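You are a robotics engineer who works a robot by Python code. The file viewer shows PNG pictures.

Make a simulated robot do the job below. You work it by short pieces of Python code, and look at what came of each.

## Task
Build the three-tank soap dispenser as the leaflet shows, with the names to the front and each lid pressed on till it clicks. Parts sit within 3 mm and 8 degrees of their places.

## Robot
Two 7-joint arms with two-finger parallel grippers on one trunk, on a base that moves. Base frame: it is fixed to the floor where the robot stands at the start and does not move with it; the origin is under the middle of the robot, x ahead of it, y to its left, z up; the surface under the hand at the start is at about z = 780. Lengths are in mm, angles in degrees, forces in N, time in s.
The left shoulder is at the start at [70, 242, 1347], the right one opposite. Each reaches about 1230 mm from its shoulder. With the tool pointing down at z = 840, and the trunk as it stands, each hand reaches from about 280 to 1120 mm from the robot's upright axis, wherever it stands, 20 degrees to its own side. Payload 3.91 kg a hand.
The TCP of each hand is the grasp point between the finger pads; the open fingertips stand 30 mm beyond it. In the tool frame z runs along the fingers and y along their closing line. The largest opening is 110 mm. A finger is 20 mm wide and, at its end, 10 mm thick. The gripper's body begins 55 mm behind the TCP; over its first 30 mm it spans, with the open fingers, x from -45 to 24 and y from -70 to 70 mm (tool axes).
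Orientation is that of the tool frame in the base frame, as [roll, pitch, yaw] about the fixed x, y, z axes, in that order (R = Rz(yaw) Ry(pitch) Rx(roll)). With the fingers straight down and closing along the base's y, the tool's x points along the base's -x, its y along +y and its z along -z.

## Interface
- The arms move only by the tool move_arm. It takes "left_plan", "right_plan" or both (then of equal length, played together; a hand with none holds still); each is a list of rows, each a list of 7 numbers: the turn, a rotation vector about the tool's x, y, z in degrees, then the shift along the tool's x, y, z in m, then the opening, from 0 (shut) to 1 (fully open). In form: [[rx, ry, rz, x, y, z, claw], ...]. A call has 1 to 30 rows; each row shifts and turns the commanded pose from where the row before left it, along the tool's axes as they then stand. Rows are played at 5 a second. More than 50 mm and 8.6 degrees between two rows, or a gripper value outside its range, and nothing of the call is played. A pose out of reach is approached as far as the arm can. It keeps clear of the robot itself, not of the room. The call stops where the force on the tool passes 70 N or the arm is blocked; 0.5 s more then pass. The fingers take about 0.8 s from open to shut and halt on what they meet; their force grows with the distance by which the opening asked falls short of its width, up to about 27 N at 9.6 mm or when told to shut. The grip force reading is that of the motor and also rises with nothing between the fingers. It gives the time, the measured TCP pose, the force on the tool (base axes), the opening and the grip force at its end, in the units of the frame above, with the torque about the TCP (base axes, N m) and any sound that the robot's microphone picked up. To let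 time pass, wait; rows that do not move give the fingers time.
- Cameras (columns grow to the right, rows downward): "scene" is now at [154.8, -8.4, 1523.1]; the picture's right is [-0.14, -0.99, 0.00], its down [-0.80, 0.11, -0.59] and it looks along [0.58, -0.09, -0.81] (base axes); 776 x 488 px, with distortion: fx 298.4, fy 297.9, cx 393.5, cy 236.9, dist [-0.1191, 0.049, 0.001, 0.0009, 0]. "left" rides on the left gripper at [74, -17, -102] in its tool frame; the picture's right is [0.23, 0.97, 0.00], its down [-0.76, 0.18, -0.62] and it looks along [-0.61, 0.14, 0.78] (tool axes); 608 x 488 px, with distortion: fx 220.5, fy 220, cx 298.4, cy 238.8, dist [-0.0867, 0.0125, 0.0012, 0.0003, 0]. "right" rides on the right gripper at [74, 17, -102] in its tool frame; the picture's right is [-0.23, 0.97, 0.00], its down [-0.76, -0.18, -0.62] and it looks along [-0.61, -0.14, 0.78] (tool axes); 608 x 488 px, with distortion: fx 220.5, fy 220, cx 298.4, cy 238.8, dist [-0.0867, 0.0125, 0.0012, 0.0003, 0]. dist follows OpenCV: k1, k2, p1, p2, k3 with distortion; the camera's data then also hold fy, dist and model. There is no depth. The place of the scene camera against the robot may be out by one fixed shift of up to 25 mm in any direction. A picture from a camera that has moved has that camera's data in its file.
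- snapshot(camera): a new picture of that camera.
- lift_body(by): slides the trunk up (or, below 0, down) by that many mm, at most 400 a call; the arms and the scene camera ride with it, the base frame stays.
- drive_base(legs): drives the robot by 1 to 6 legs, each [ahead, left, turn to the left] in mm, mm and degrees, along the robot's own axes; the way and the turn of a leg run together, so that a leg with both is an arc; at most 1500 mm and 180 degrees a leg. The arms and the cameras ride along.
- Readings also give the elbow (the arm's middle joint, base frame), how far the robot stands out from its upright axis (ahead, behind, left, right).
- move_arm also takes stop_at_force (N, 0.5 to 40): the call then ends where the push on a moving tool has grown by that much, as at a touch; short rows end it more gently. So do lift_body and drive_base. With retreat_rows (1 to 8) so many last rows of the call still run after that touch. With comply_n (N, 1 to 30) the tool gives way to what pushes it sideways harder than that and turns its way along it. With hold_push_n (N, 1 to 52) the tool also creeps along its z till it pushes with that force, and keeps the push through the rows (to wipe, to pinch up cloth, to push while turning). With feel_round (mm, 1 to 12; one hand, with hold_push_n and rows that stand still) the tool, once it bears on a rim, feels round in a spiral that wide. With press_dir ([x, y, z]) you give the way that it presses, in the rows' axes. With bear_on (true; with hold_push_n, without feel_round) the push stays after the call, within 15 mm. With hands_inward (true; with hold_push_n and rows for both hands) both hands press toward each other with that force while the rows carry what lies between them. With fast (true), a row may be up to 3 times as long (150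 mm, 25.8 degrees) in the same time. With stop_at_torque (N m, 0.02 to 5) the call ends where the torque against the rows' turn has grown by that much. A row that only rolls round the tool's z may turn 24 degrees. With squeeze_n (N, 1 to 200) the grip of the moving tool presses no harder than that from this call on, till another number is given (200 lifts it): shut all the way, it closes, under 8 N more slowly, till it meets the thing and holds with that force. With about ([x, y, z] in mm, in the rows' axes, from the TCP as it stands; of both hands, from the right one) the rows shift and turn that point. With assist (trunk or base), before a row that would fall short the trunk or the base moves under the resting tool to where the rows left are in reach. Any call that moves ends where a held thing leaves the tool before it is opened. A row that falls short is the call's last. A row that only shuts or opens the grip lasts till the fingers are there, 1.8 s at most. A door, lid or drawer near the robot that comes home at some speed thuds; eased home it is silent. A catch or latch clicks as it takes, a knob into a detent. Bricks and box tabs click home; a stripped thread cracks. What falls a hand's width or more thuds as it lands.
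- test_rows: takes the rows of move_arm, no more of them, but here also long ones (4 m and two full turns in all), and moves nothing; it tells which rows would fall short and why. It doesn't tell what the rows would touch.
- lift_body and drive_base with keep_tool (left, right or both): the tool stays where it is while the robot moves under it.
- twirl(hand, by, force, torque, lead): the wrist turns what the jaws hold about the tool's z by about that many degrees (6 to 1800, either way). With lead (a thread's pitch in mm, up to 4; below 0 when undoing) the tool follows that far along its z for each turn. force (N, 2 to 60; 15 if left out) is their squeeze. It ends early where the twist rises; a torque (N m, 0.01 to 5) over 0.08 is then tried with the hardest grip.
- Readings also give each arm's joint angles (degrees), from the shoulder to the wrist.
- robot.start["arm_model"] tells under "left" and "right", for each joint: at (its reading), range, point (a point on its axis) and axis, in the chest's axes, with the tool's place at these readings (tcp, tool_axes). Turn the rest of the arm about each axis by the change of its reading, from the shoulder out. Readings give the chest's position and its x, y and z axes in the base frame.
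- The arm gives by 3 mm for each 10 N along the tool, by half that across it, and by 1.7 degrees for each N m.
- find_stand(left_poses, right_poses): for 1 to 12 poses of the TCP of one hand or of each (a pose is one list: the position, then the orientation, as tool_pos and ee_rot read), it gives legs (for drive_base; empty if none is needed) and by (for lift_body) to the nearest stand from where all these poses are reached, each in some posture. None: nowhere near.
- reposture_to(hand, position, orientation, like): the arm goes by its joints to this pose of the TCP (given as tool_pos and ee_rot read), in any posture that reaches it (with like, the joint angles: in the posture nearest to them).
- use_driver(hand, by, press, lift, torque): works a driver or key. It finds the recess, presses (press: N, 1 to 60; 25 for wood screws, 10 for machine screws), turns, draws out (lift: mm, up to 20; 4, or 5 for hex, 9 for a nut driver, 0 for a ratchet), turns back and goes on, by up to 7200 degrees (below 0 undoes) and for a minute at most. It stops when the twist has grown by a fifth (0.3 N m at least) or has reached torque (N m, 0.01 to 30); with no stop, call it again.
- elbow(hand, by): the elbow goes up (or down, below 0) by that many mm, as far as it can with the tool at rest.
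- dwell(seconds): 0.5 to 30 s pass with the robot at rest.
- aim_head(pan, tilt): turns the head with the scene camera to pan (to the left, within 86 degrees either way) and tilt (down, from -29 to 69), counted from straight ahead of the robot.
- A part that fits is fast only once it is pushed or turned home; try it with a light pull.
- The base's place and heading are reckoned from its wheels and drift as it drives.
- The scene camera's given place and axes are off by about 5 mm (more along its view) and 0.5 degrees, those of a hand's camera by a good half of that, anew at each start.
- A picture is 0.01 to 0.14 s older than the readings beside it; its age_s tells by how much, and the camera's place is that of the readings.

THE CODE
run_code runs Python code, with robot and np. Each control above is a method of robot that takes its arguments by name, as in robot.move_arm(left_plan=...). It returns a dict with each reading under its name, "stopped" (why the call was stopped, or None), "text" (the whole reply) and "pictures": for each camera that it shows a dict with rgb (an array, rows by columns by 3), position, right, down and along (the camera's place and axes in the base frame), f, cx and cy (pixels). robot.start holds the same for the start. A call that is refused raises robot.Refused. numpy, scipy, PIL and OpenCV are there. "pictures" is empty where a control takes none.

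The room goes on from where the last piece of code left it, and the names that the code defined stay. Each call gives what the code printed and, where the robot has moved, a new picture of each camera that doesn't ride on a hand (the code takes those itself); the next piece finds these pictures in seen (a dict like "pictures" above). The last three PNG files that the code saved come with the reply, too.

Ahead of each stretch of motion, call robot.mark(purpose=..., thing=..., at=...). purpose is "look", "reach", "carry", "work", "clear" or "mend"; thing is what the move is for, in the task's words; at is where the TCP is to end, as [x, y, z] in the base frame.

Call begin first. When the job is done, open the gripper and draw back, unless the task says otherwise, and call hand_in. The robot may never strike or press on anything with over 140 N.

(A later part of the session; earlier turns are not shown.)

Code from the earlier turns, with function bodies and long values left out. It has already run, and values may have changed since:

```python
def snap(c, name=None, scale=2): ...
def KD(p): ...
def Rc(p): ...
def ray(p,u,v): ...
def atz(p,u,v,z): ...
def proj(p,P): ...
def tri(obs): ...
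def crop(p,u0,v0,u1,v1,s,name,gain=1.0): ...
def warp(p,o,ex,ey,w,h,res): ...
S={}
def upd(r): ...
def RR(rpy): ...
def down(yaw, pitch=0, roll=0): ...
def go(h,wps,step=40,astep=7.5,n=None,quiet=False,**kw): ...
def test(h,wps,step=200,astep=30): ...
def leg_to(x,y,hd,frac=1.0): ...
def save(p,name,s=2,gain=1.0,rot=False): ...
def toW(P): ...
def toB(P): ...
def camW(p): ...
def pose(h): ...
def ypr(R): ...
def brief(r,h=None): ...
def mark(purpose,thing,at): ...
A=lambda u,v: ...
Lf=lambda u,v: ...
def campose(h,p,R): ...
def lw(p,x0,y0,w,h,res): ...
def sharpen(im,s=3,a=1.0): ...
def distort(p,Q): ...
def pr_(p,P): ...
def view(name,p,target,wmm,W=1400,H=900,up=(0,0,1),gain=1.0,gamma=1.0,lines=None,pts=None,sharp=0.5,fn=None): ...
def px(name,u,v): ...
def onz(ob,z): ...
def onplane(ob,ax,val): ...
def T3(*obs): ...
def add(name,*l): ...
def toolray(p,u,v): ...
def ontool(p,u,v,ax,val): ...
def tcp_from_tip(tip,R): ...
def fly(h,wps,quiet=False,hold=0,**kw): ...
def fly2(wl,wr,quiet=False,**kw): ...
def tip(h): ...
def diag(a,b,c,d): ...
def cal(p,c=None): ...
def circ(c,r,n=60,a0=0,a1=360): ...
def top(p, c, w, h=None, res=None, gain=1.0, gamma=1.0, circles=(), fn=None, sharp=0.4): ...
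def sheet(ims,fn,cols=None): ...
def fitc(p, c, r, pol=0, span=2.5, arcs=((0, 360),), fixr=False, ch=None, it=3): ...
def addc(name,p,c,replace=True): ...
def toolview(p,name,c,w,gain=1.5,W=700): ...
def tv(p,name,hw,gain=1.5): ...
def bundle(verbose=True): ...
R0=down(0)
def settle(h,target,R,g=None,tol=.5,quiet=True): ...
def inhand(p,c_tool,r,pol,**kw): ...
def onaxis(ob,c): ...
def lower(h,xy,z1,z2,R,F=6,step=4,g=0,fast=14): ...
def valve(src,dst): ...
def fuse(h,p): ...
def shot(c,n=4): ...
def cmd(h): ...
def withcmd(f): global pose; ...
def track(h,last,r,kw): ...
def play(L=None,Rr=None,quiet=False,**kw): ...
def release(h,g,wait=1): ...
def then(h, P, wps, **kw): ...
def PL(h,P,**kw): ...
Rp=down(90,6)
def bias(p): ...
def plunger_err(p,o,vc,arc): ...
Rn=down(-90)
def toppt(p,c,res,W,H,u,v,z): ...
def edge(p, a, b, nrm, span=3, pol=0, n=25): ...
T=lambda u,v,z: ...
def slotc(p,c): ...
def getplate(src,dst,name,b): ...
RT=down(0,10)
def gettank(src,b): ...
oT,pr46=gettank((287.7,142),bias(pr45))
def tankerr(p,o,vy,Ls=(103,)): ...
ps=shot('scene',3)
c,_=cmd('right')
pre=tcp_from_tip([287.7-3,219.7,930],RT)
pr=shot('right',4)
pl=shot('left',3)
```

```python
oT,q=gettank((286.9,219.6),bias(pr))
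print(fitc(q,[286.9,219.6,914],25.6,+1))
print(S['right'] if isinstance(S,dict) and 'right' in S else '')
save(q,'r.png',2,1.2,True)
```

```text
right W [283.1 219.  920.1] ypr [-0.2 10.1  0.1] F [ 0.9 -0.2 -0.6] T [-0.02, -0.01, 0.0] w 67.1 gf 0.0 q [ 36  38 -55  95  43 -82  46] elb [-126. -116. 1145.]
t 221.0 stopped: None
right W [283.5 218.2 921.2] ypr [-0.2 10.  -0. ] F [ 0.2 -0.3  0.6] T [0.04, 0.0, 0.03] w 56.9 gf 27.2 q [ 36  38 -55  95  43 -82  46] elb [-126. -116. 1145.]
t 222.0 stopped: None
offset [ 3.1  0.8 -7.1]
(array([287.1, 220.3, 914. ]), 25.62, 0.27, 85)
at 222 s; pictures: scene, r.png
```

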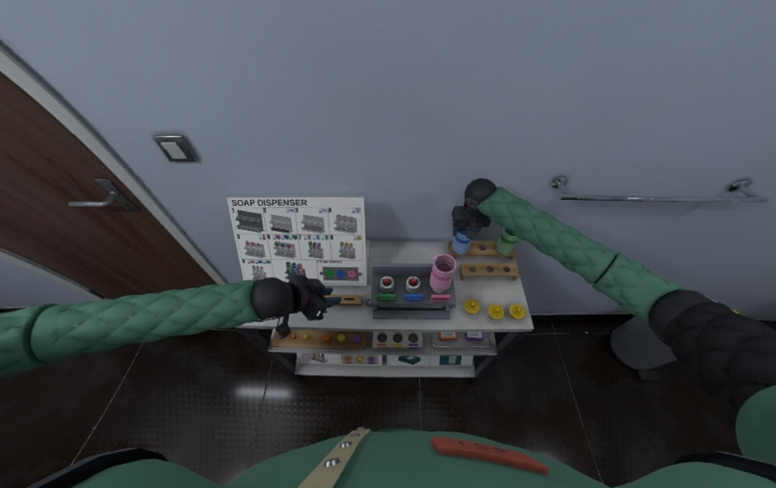

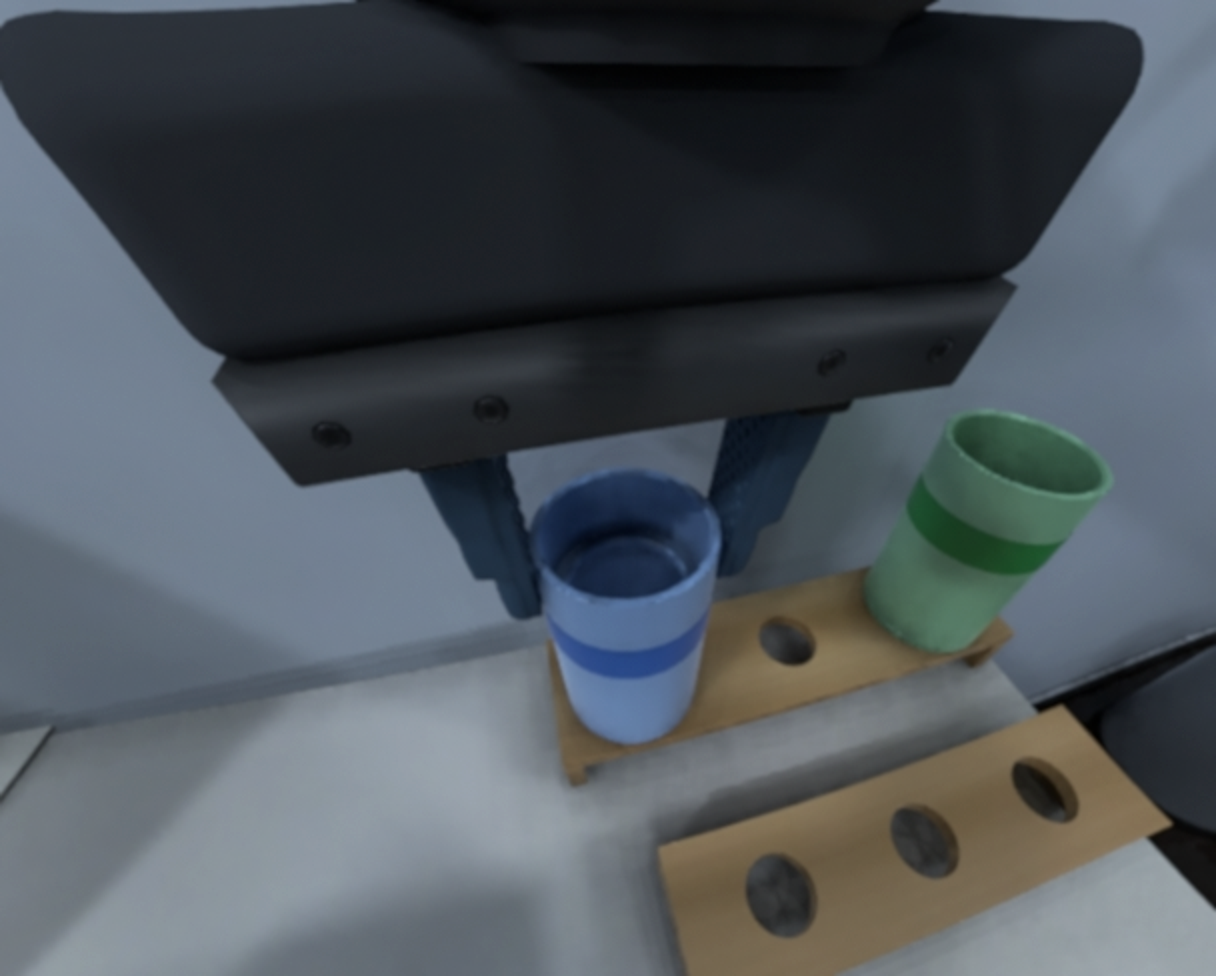

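```python
c,_=cmd('right'); y=397.0
oT=np.array([3.8,0,-7.0])
mark('carry','blue tank',np.array([88,y,1022])-oT)
fly('right',[(c+[0,0,45],RT,0,15),(np.array([235,290,1045])-oT,RT,0),(np.array([185,y-8,1085])-oT,RT,0),(np.array([95,y,1088])-oT,RT,0),(np.array([88,y,1072])-oT,RT,0,15)],blend=30)
pr=shot('right',4); pl=shot('left',4)
print(bias(pr))
tankerr(pr,oT,y)
view('a',pl,[88,y,940],110,W=1200,H=800,gain=1.2)
save(pr,'r.png',2,1.2,True)
```

```text
right W [  84.2  398.8 1078. ] ypr [-0.1  9.9 -0. ] F [-0.1  1.3 -0.3] T [0.02, -0.02, 0.02] w 56.9 gf 27.1 q [  42   33  -67  125   44 -104   76] elb [ -78.  -76. 1154.]
t 225.2 stopped: None
[-0.5 -1.2  0.4]
rim (array([  87.9,  400.3, 1071.3]), 25.46, 0.2, 88)
bottom 103 (array([ 89. , 399.4, 968.3]), 28.5, 0.38, 33)
valve foot (array([ 88.5, 398.1, 892. ]), 19.0, 0.18, 33)
at 225 s; pictures: scene, a.png, r.png
```

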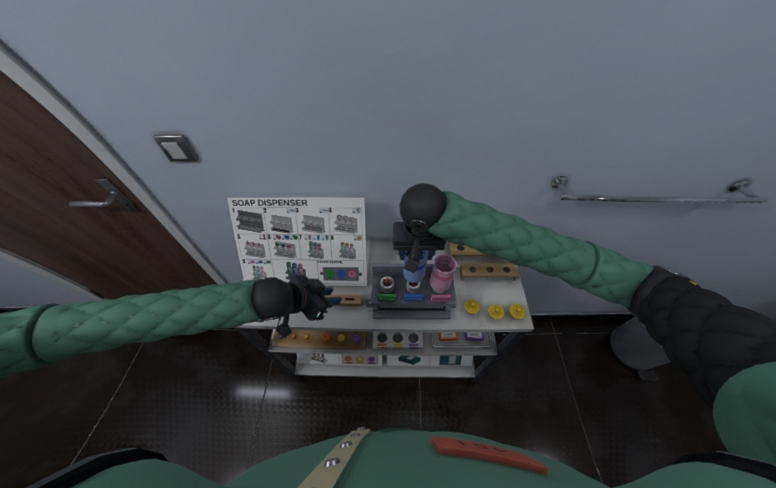

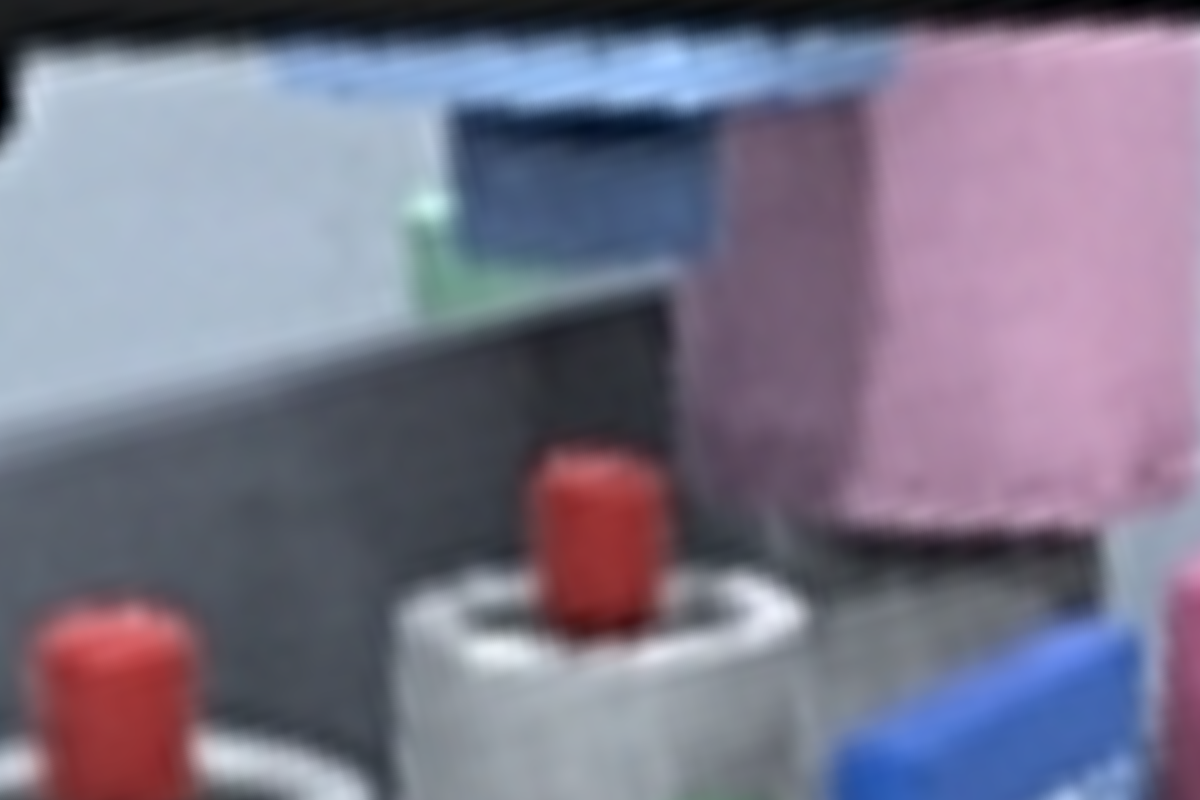

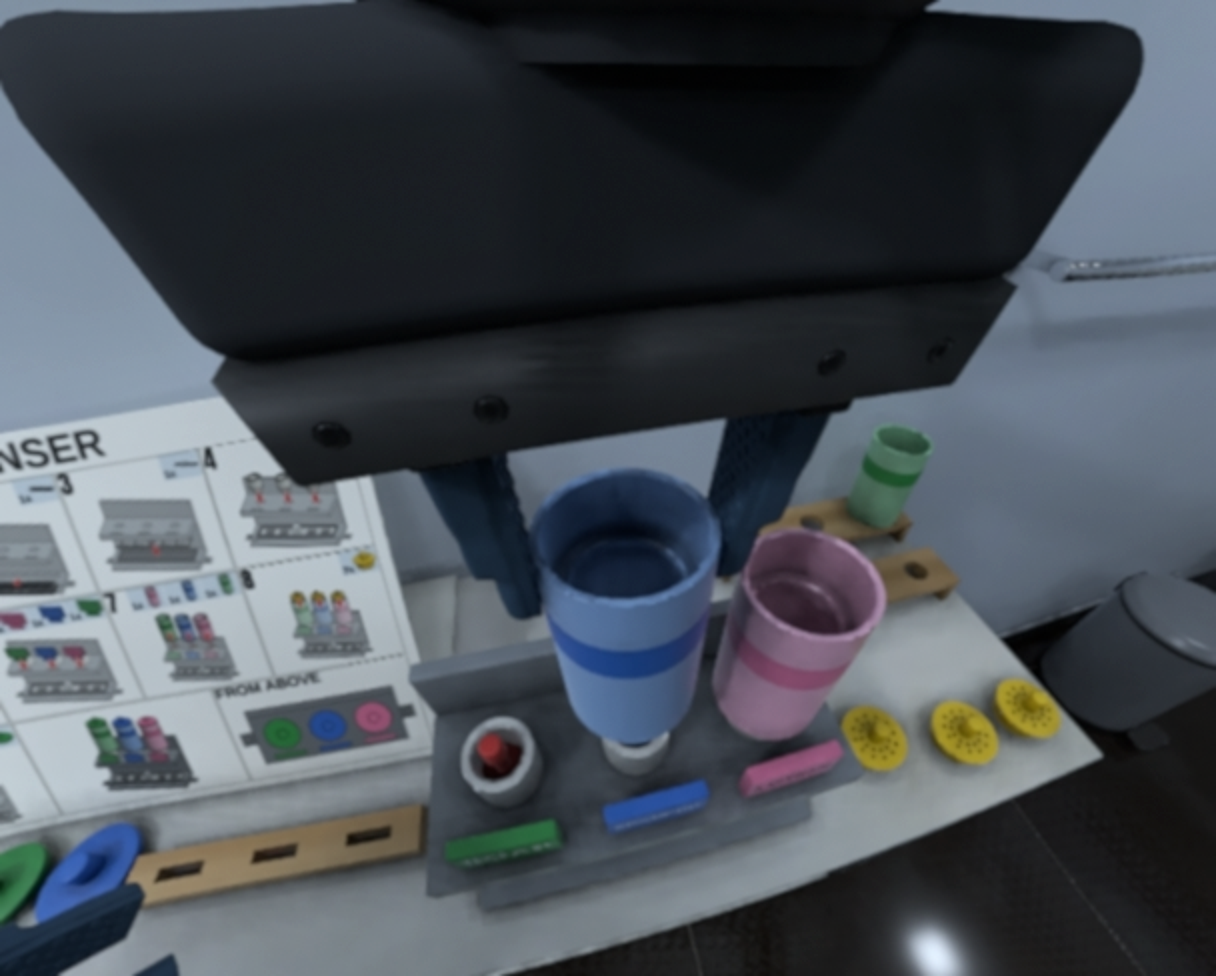

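```python
fly('right',[([83.1,396.0,1054],RT,0,10)])
pr=shot('right',4); pl=shot('left',4)
print(bias(pr))
tankerr(pr,oT,y)
view('a',pl,[88,y,930],80,W=1200,H=800,gain=1.2)
```

```text
right W [  84.5  396.2 1052.9] ypr [-0.1  9.9 -0. ] F [ 0.3 -0.6 -1.5] T [0.03, -0.02, 0.02] w 56.9 gf 27.0 q [  41   34  -68  124   42 -101   76] elb [ -90.  -79. 1146.]
t 226.2 stopped: None
[-0.6 -0.5  0.8]
rim (array([  87.4,  398.1, 1045.9]), 25.51, 0.21, 86)
bottom 103 (array([ 88.5, 397.5, 942.9]), 28.5, 0.41, 33)
valve foot (array([ 88.5, 398.4, 892. ]), 19.0, 0.1, 33)
at 226 s; pictures: scene, a.png
```

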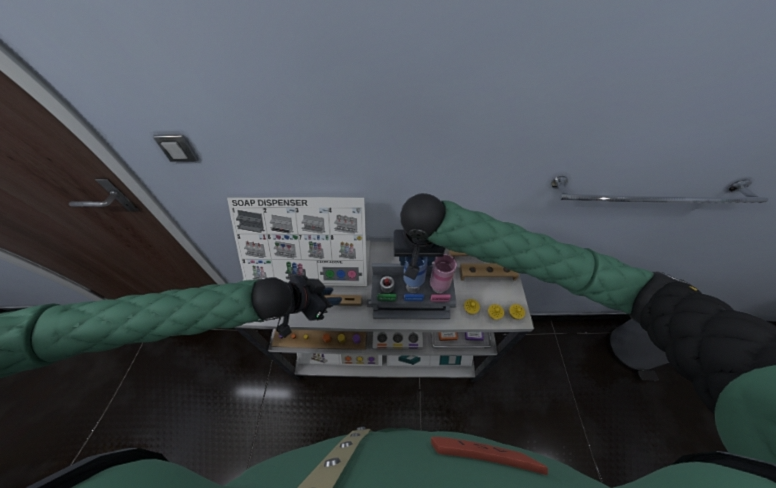

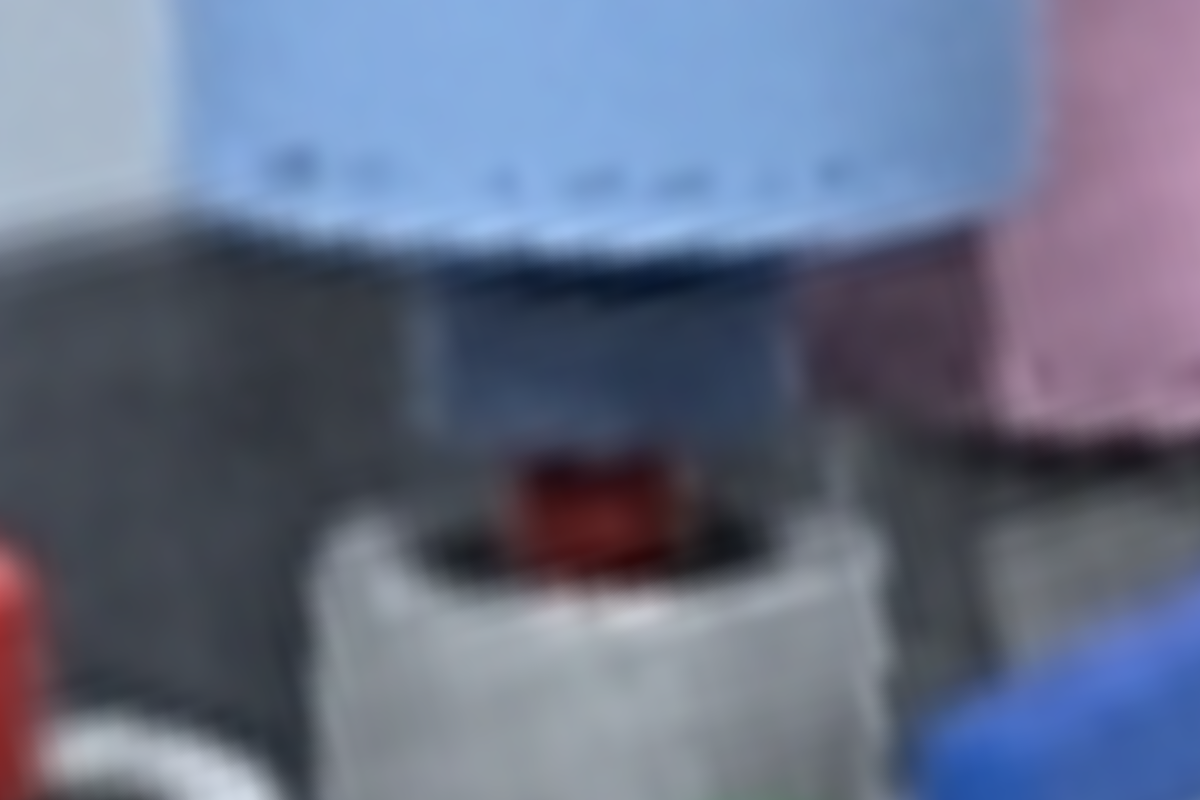

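```python
r=go('right',[([83.2,396.6,1050],RT,0,3),([83.2,396.6,1022],RT,0,3.5)],stop_at_force=10)
pr=shot('right',4); pl=shot('left',4)
tankerr(pr,oT,y)
view('a',pl,[88,y,930],110,W=1200,H=800,gain=1.2)
```

```text
right W [  84.2  396.4 1028.2] ypr [-0.1  9.9 -0. ] F [-0.8 -0.2  2.2] T [-0.02, -0.01, -0.02] w 56.9 gf 26.9 q [ 40  34 -68 122  40 -99  75] elb [ -96.  -78. 1142.]
t 228.9 stopped: stopped in row 10 (right hand): the force on the tool changed by as much as was asked; the commanded pose now lies on the row's line, as far along as the tool got
  > stopped in row 10 (right hand): the force on the tool changed by as much as was asked; the commanded pose now lies on the row's line, as far along as the tool got
rim (array([  87.8,  397.9, 1021.5]), 25.48, 0.19, 84)
bottom 103 (array([ 89.3, 397.1, 918.5]), 28.5, 0.2, 33)
valve foot (array([ 88.4, 398.2, 892. ]), 19.0, 0.3, 27)
at 229 s; pictures: scene, a.png
```

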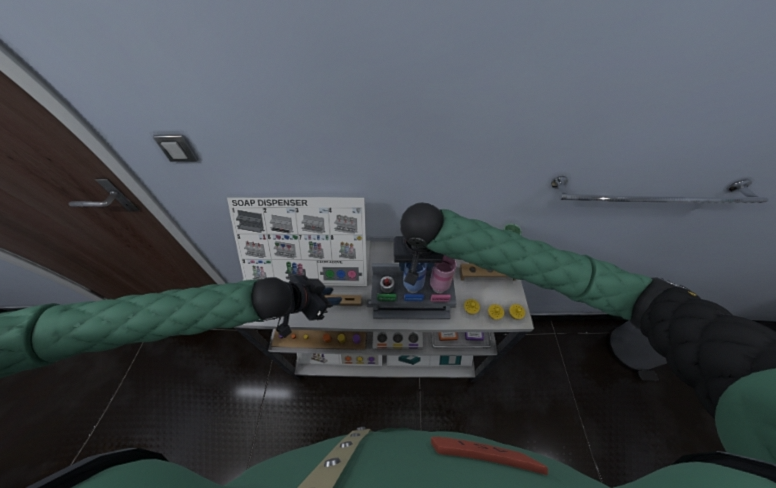

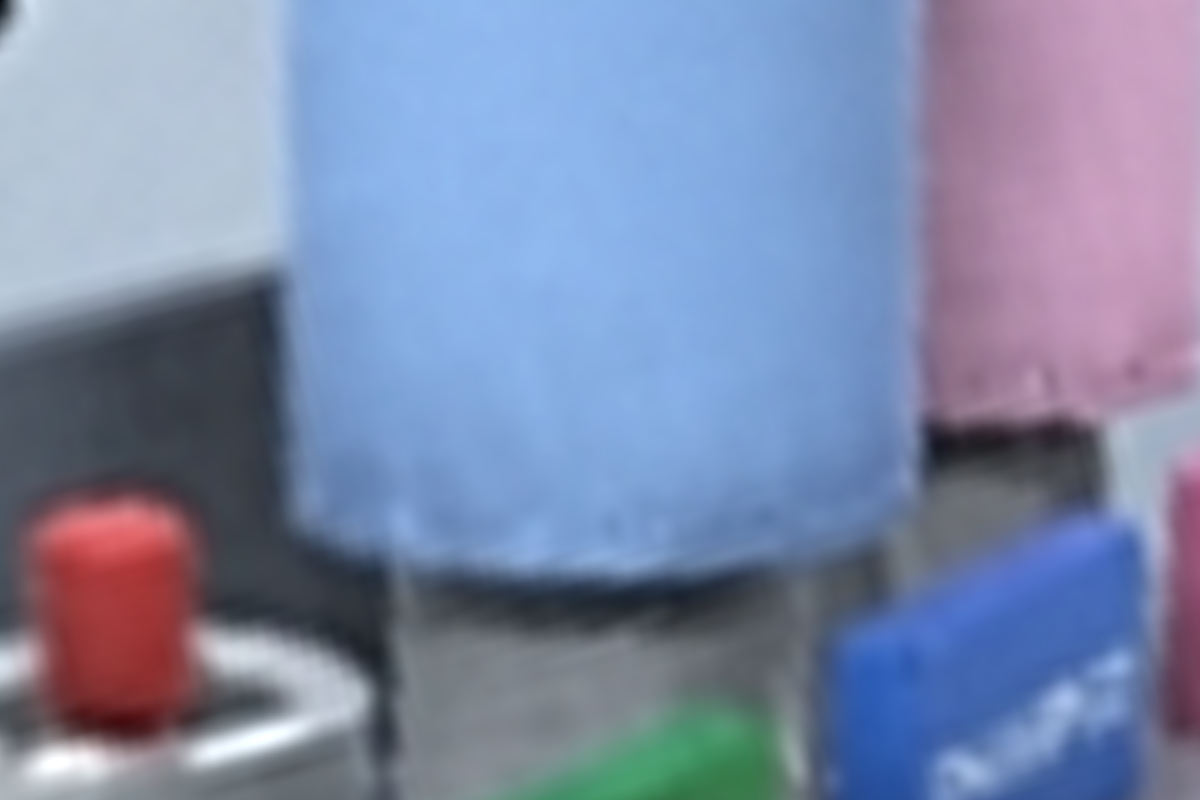

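```python
c,_=cmd('right')
pre=tcp_from_tip([287.3-3,64.5,930],RT)
mark('clear','blue tank',c+[0,0,40])
PL('right',then('right',release('right',.575),[(c+[0,0,40],RT,.575,20)],ease=False))
mark('reach','green tank',pre)
fly('right',[([165,290,1072],RT,.62),(pre+[-12,10,50],RT,.62),(pre,RT,.62,20)],blend=35)
pr=shot('right',4); pl=shot('left',3)
print(bias(pr))
print(fitc(pr,[287.3,64.5,914],25.6,+1))
save(pr,'r.png',2,1.2,True)
```

```text
right W [  83.9  397.  1068.2] ypr [-0.2 10.  -0. ] F [ 0.3 -0.1  0.4] T [-0.01, 0.02, 0.0] w 62.9 gf 0.0 q [  41   33  -66  125   42 -103   76] elb [ -88.  -77. 1147.]
t 230.4 stopped: None
right W [279.   62.8 959.8] ypr [-0.1 10.1 -0.2] F [0.3 0.2 0.8] T [0.01, 0.01, 0.01] w 67.9 gf 0.0 q [ 40  53 -58  97  54 -75  40] elb [-168. -217. 1234.]
t 233.9 stopped: None
[-0.2  1.4 -0.7]
(array([285.7,  63. , 914. ]), 25.59, 0.17, 87)
at 234 s; pictures: scene, r.png
```

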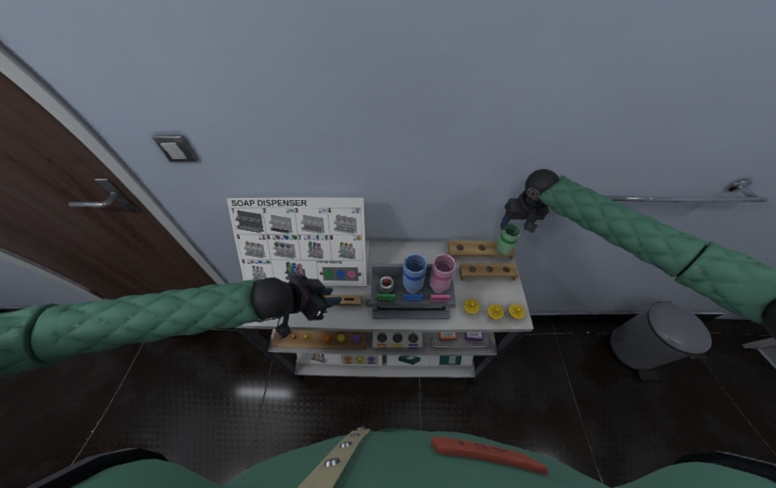

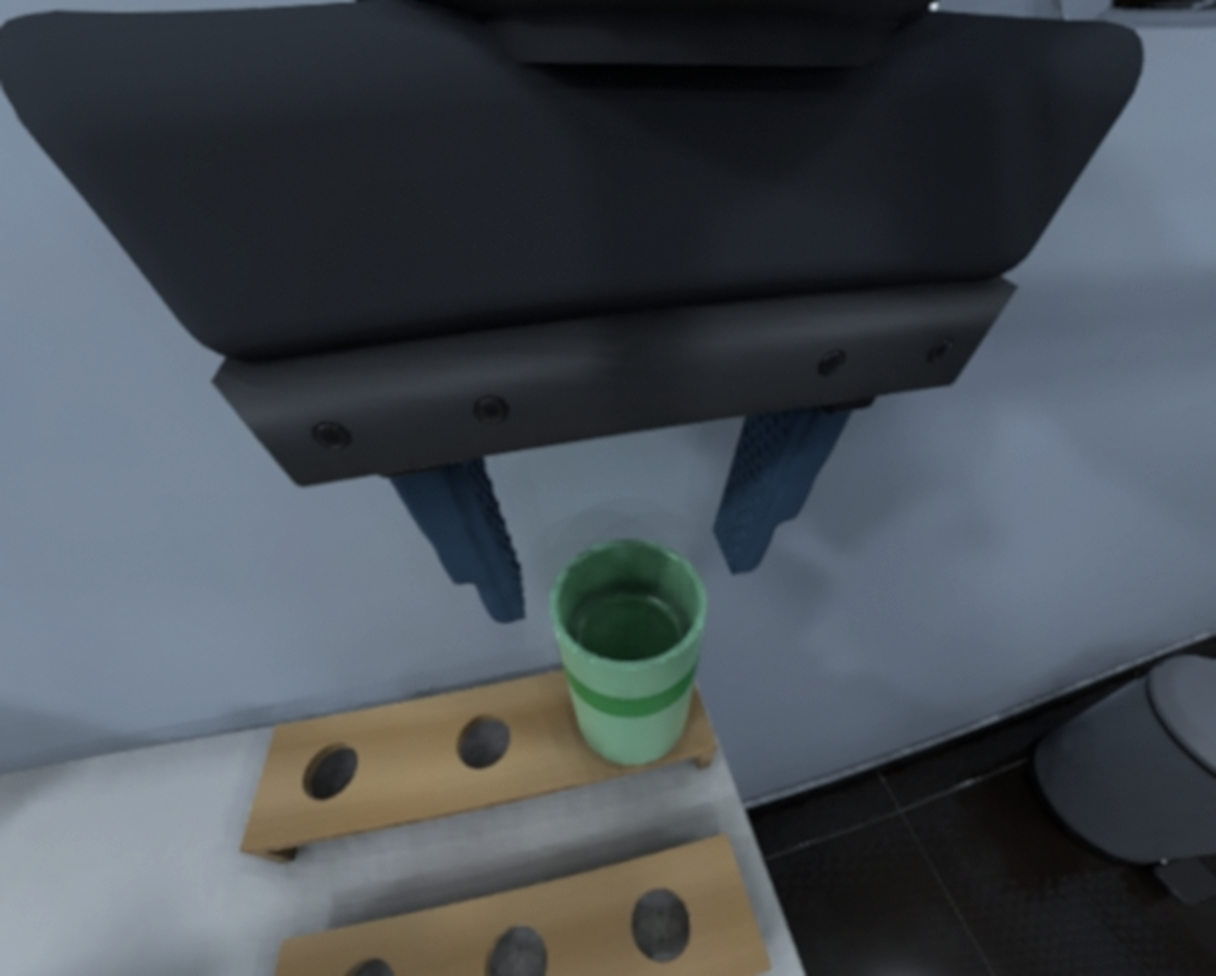

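```python
oT,q=gettank((286.4,62.6),bias(pr))
f=fitc(q,[286.4,63,914],25.6,+1); print(f)
o=f[0]-q['tool'][0]; print(o)
ok=abs(o[0]-3.5)<2.5 and abs(o[1]-1.5)<2
if ok:
    c,_=cmd('right'); y=471.3
    oT=np.array([o[0]+0.3,0,o[2]])
    mark('carry','green tank',np.array([88,y,1022])-oT)
    fly('right',[(c+[0,0,45],RT,0,15),(np.array([235,190,1050])-oT,RT,0),(np.array([185,y-25,1085])-oT,RT,0),(np.array([100,y,1088])-oT,RT,0),(np.array([87.3,y-.6,1068])-oT,RT,0,15)],blend=30)
    pr=shot('right',4); pl=shot('left',4)
    print(bias(pr),cmd('right')[0])
    tankerr(pr,oT,y)
    view('a',pl,[88,y,940],110,W=1200,H=800,gain=1.2)
    save(pr,'r.png',2,1.2,True)
```

```text
right W [283.1  62.8 919.6] ypr [-0.2 10.3 -0.1] F [-0.1 -0.3  0.5] T [0.03, 0.03, 0.03] w 65.9 gf 0.0 q [ 38  51 -59  94  52 -72  39] elb [-165. -209. 1220.]
t 235.2 stopped: None
right W [282.9  62.8 920. ] ypr [-0.2 10.2 -0.1] F [-0.4  0.2  1.7] T [-0.0, -0.03, 0.02] w 57.0 gf 26.9 q [ 38  51 -59  94  52 -72  39] elb [-165. -209. 1218.]
t 236.1 stopped: None
offset [ 3.8 -0.3 -6.6]
(array([285. ,  64.4, 914. ]), 25.37, 0.2, 89)
[ 2.4  1.6 -6.6]
right W [  84.2  471.2 1073.4] ypr [-0.2 10.2  0.1] F [ 0.4  0.8 -0.1] T [0.04, 0.04, 0.01] w 57.0 gf 26.6 q [  46   26  -72  121   43 -103   82] elb [ -36.  -17. 1158.]
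t 240.6 stopped: None
[-0.1  0.2 -0.2] [  84.5  470.8 1074.2]
rim (array([  87.1,  472.4, 1067.8]), 25.33, 0.18, 87)
bottom 103 (array([ 88.3, 471.9, 964.8]), 28.5, 0.32, 33)
valve foot (array([ 88.2, 472. , 892. ]), 19.0, 0.11, 33)
at 241 s; pictures: scene, a.png, r.png
```

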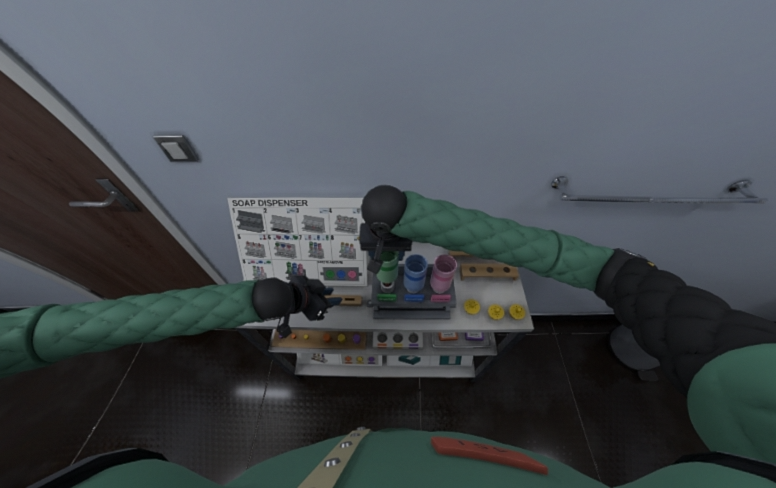

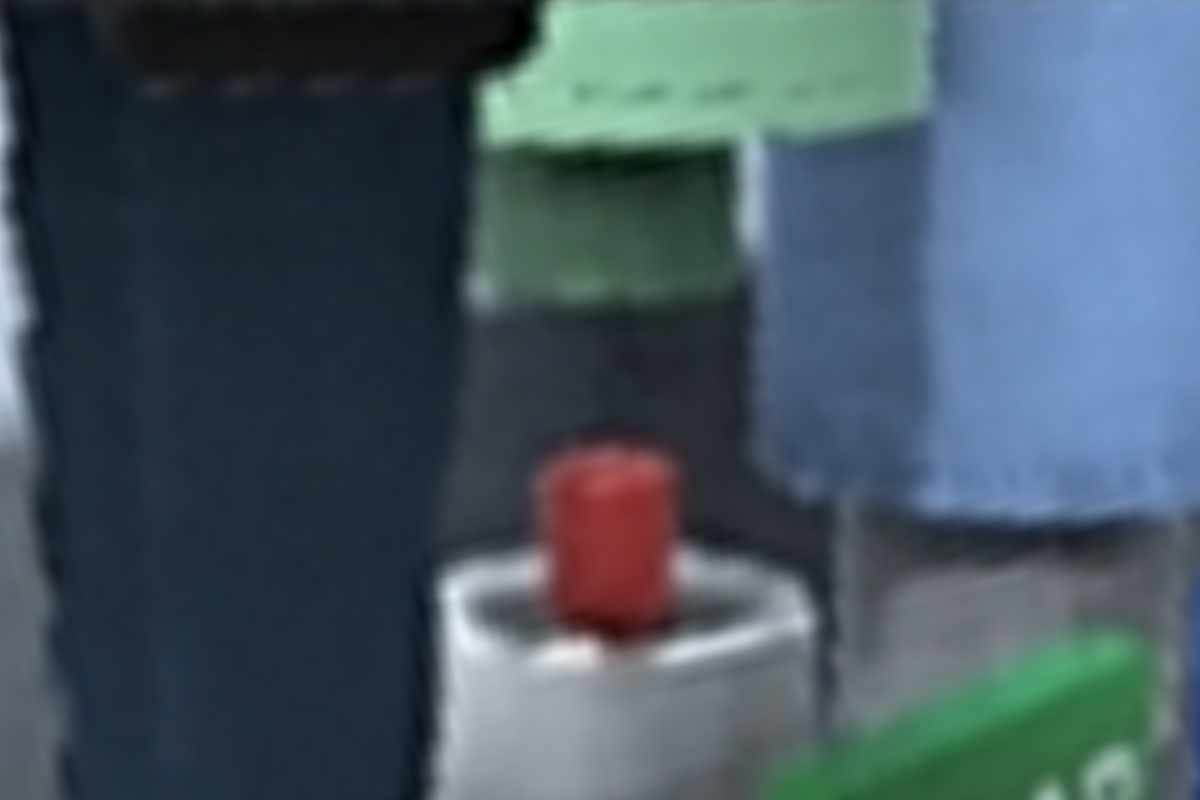

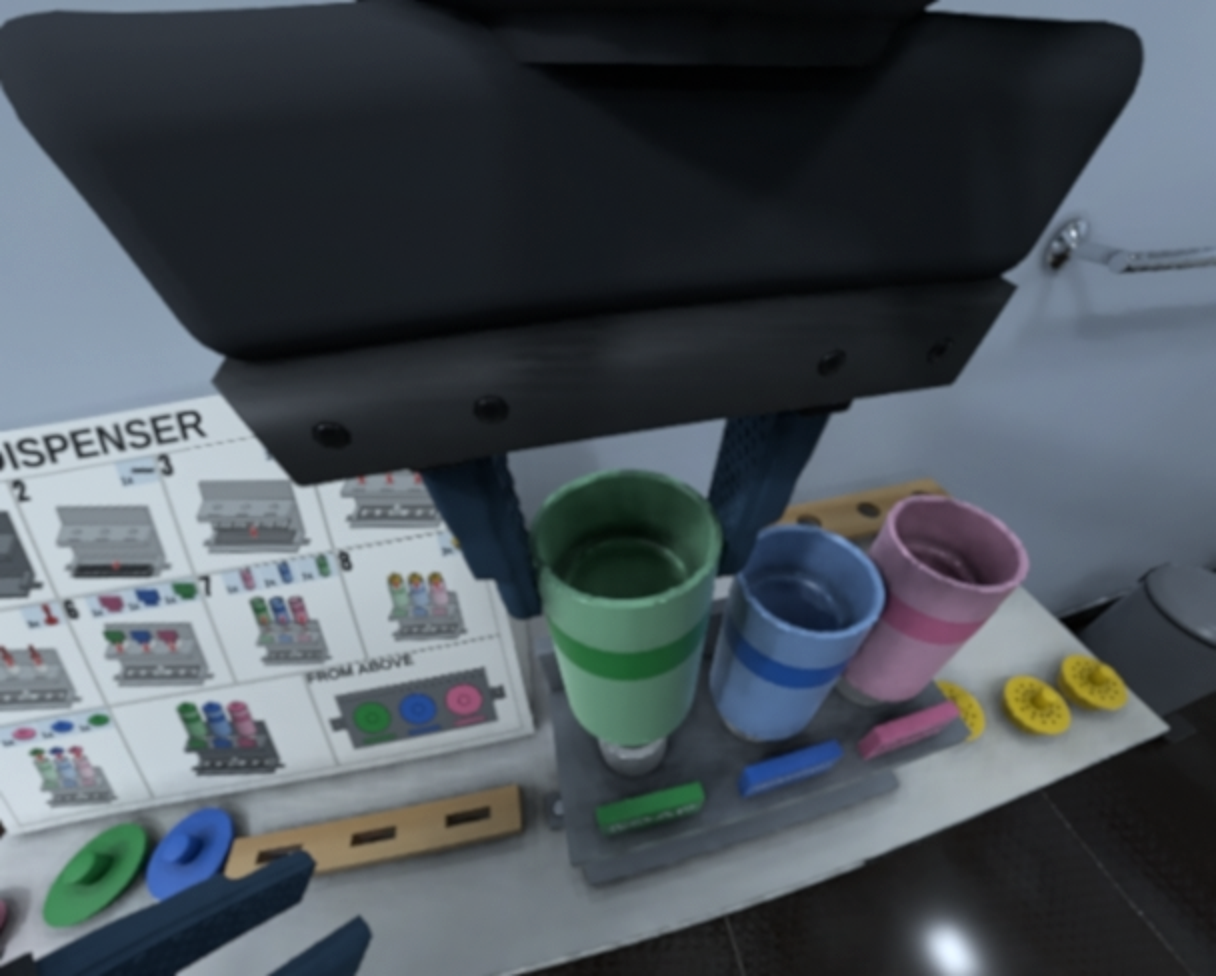

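```python
r=lower('right',[84.3,470.6],1053,1022,RT,F=10,step=3.5,fast=10)
pr=shot('right',4); pl=shot('left',4)
tankerr(pr,oT,y)
view('a',pl,[88,y-20,930],110,W=1200,H=800,gain=1.2)
save(pr,'r.png',2,1.2,True)
```

```text
right W [  84.1  470.6 1029. ] ypr [-0.2 10.2  0.1] F [0.8 0.7 1.4] T [0.02, -0.06, 0.01] w 57.0 gf 27.6 q [  44   27  -74  118   40 -100   80] elb [ -53.  -17. 1143.]
t 244.7 stopped: stopped in row 9 (right hand): the force on the tool changed by as much as was asked; the commanded pose now lies on the row's line, as far along as the tool got
  > stopped in row 9 (right hand): the force on the tool changed by as much as was asked; the commanded pose now lies on the row's line, as far along as the tool got
rim (array([  86.8,  472. , 1021.9]), 25.3, 0.21, 85)
bottom 103 (array([ 88.4, 471.6, 918.9]), 28.5, 0.17, 33)
valve foot (array([ 87.4, 471.8, 892. ]), 19.0, 0.34, 26)
at 245 s; pictures: scene, a.png, r.png
```

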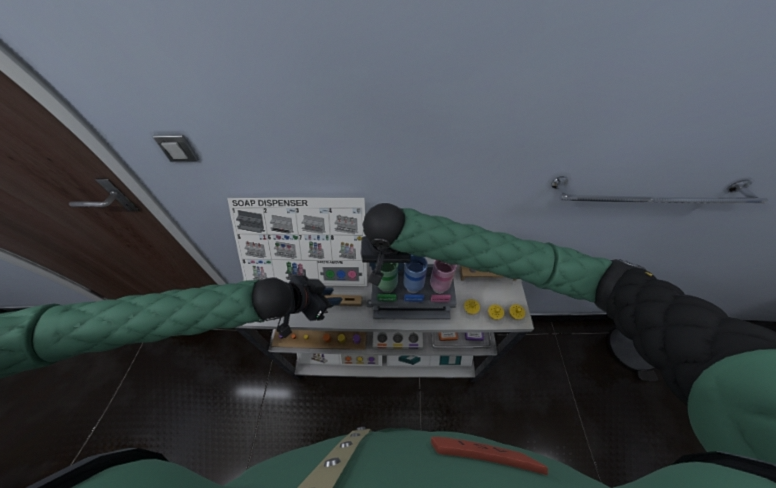

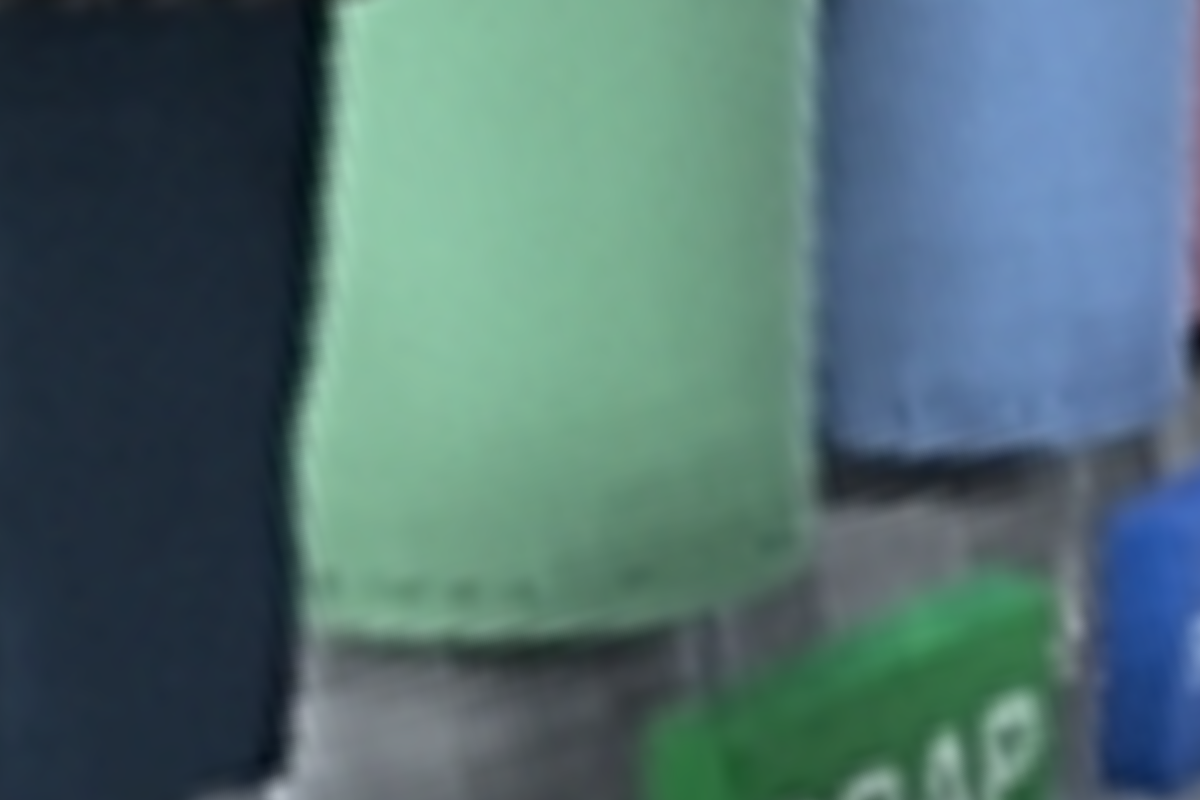

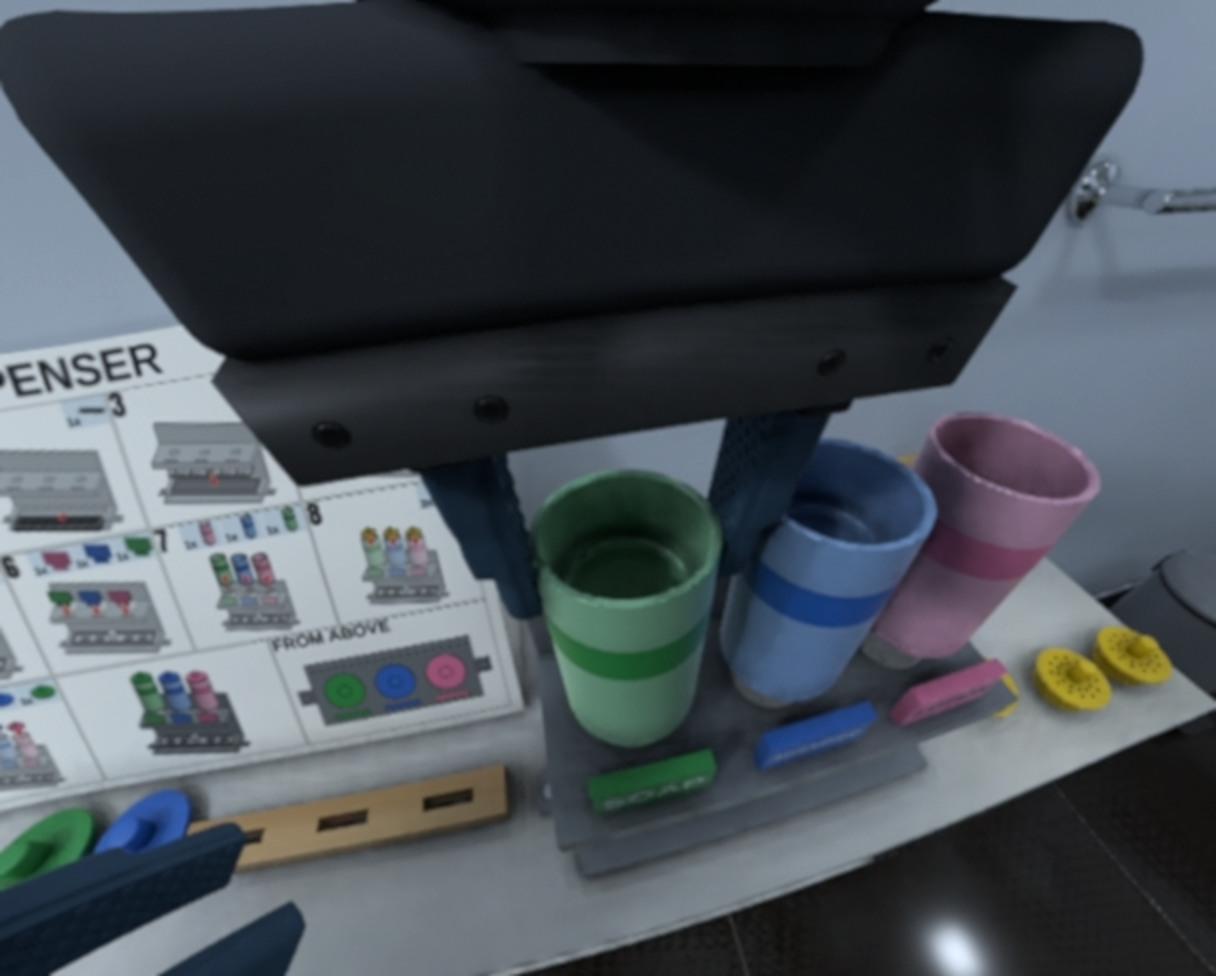

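```python
ims=[]
for d in (20,26,32,38):
    ims.append(top(pr,[86.8,472,1022-d],80,gain=2.2,gamma=0.8,circles=[([86.8,472,1022-d],25.4),([86.8,472,1022-d],21)],fn=f't{d}.png'))
from PIL import Image
I=[Image.open(f't{d}.png').resize((600,600)) for d in (20,26,32,38)]
M=Image.new('RGB',(1200,1200))
for i,im in enumerate(I): M.paste(im,((i%2)*600,(i//2)*600))
M.save('m.png')
```

```text
at 245 s; pictures: t32.png, t38.png, m.png
```

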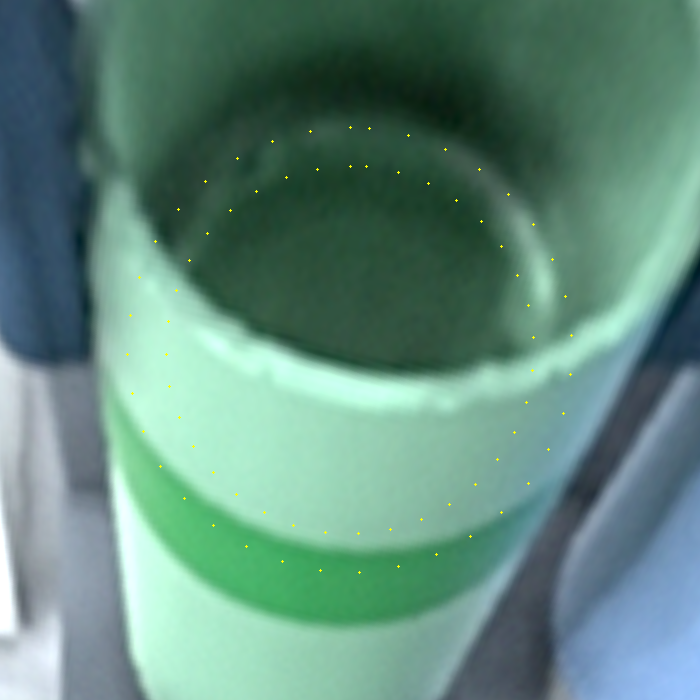

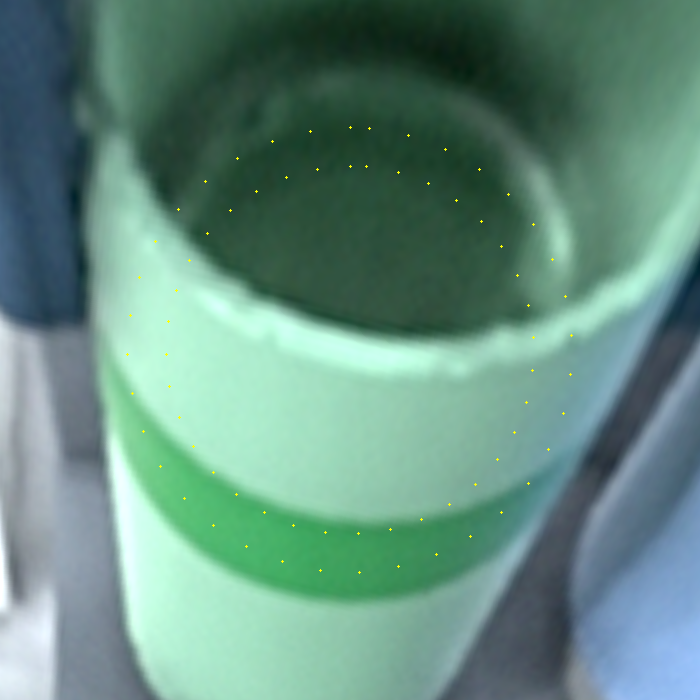

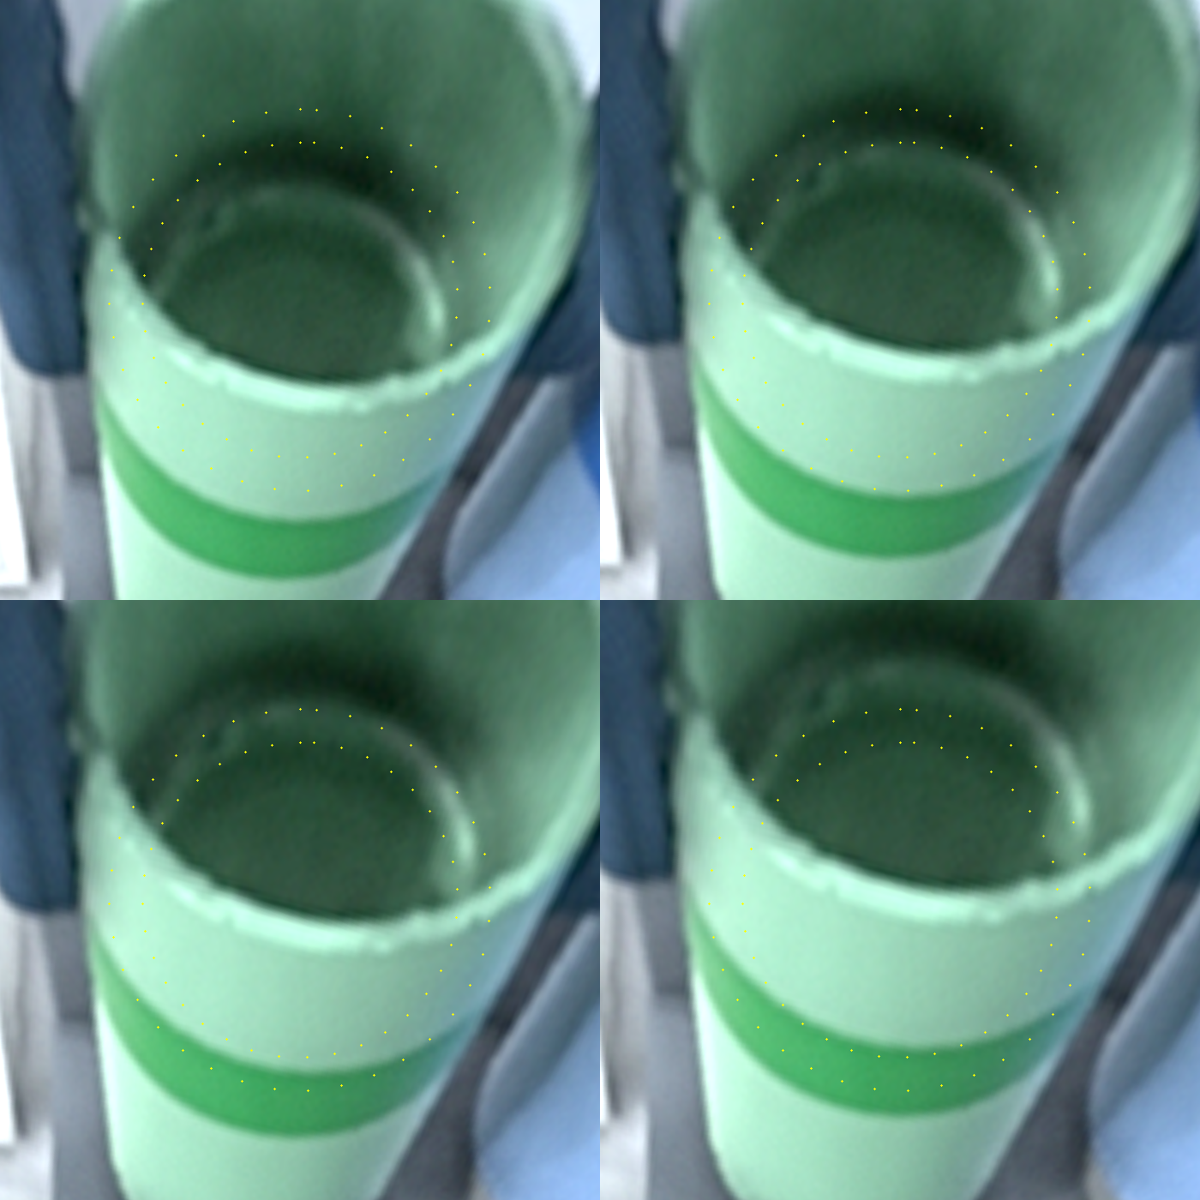

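```python
print([j['range'] for j in robot.start['arm_model']['right']['joints']] if 'joints' in robot.start['arm_model']['right'] else robot.start['arm_model']['right'])
print(ypr(R0),ypr(Rn),ypr(Rp))
for p in (0,5):
    R=down(0,p)
    print(p, test('right',[([84,470,1070],RT,.3),([72,215,1050],R,.3),([71,207,833],R,.3),([72,215,1080],R,.3),([88,471,1095],R,.3),([88,471,1030],R,.3),([88,321,1095],R,.3),([53,64,833],R,.3)]))
```

```text
{'at': [39.15, -3.27, -18.72, 78.74, 10.26, -116.17, 21.32], 'range': [[-66.0, 170.0], [-23.0, 147.0], [-147.0, 147.0], [2.0, 144.0], [-164.0, 164.0], [-115.0, 115.0], [-172.0, 172.0]], 'point': [[56.7, -159.6, 0.9], [56.7, -246.3, 0.6], [160.2, -236.7, -123.9], [428.3, -202.4, -391.6], [578.5, -150.8, -350.8], [859.5, -40.8, -195.3], [860.5, -40.6, -250.3]], 'axis': [[0.0, -1.0, -0.0028], [-0.7692, 0.0018, -0.639], [0.6379, 0.0592, -0.7678], [0.2814, -0.946, 0.1609], [0.8276, 0.3241, 0.4583], [0.3634, -0.9316, 0.0026], [0.0189, 0.0045, -0.9998]], 'slides': [False, False, False, False, False, False, False], 'tcp': [863.1, -40.0, -385.2], 'tool_axes': [[-0.9998, 0.0002, -0.0189], [0.0001, 1.0, 0.0045], [0.0189, 0.0045, -0.9998]]}
[ 0. -0.  0.] [-90.  -0.   0.] [90.  6.  0.]
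every row is in reach
0 None
every row is in reach
5 None
at 245 s; pictures: scene
```

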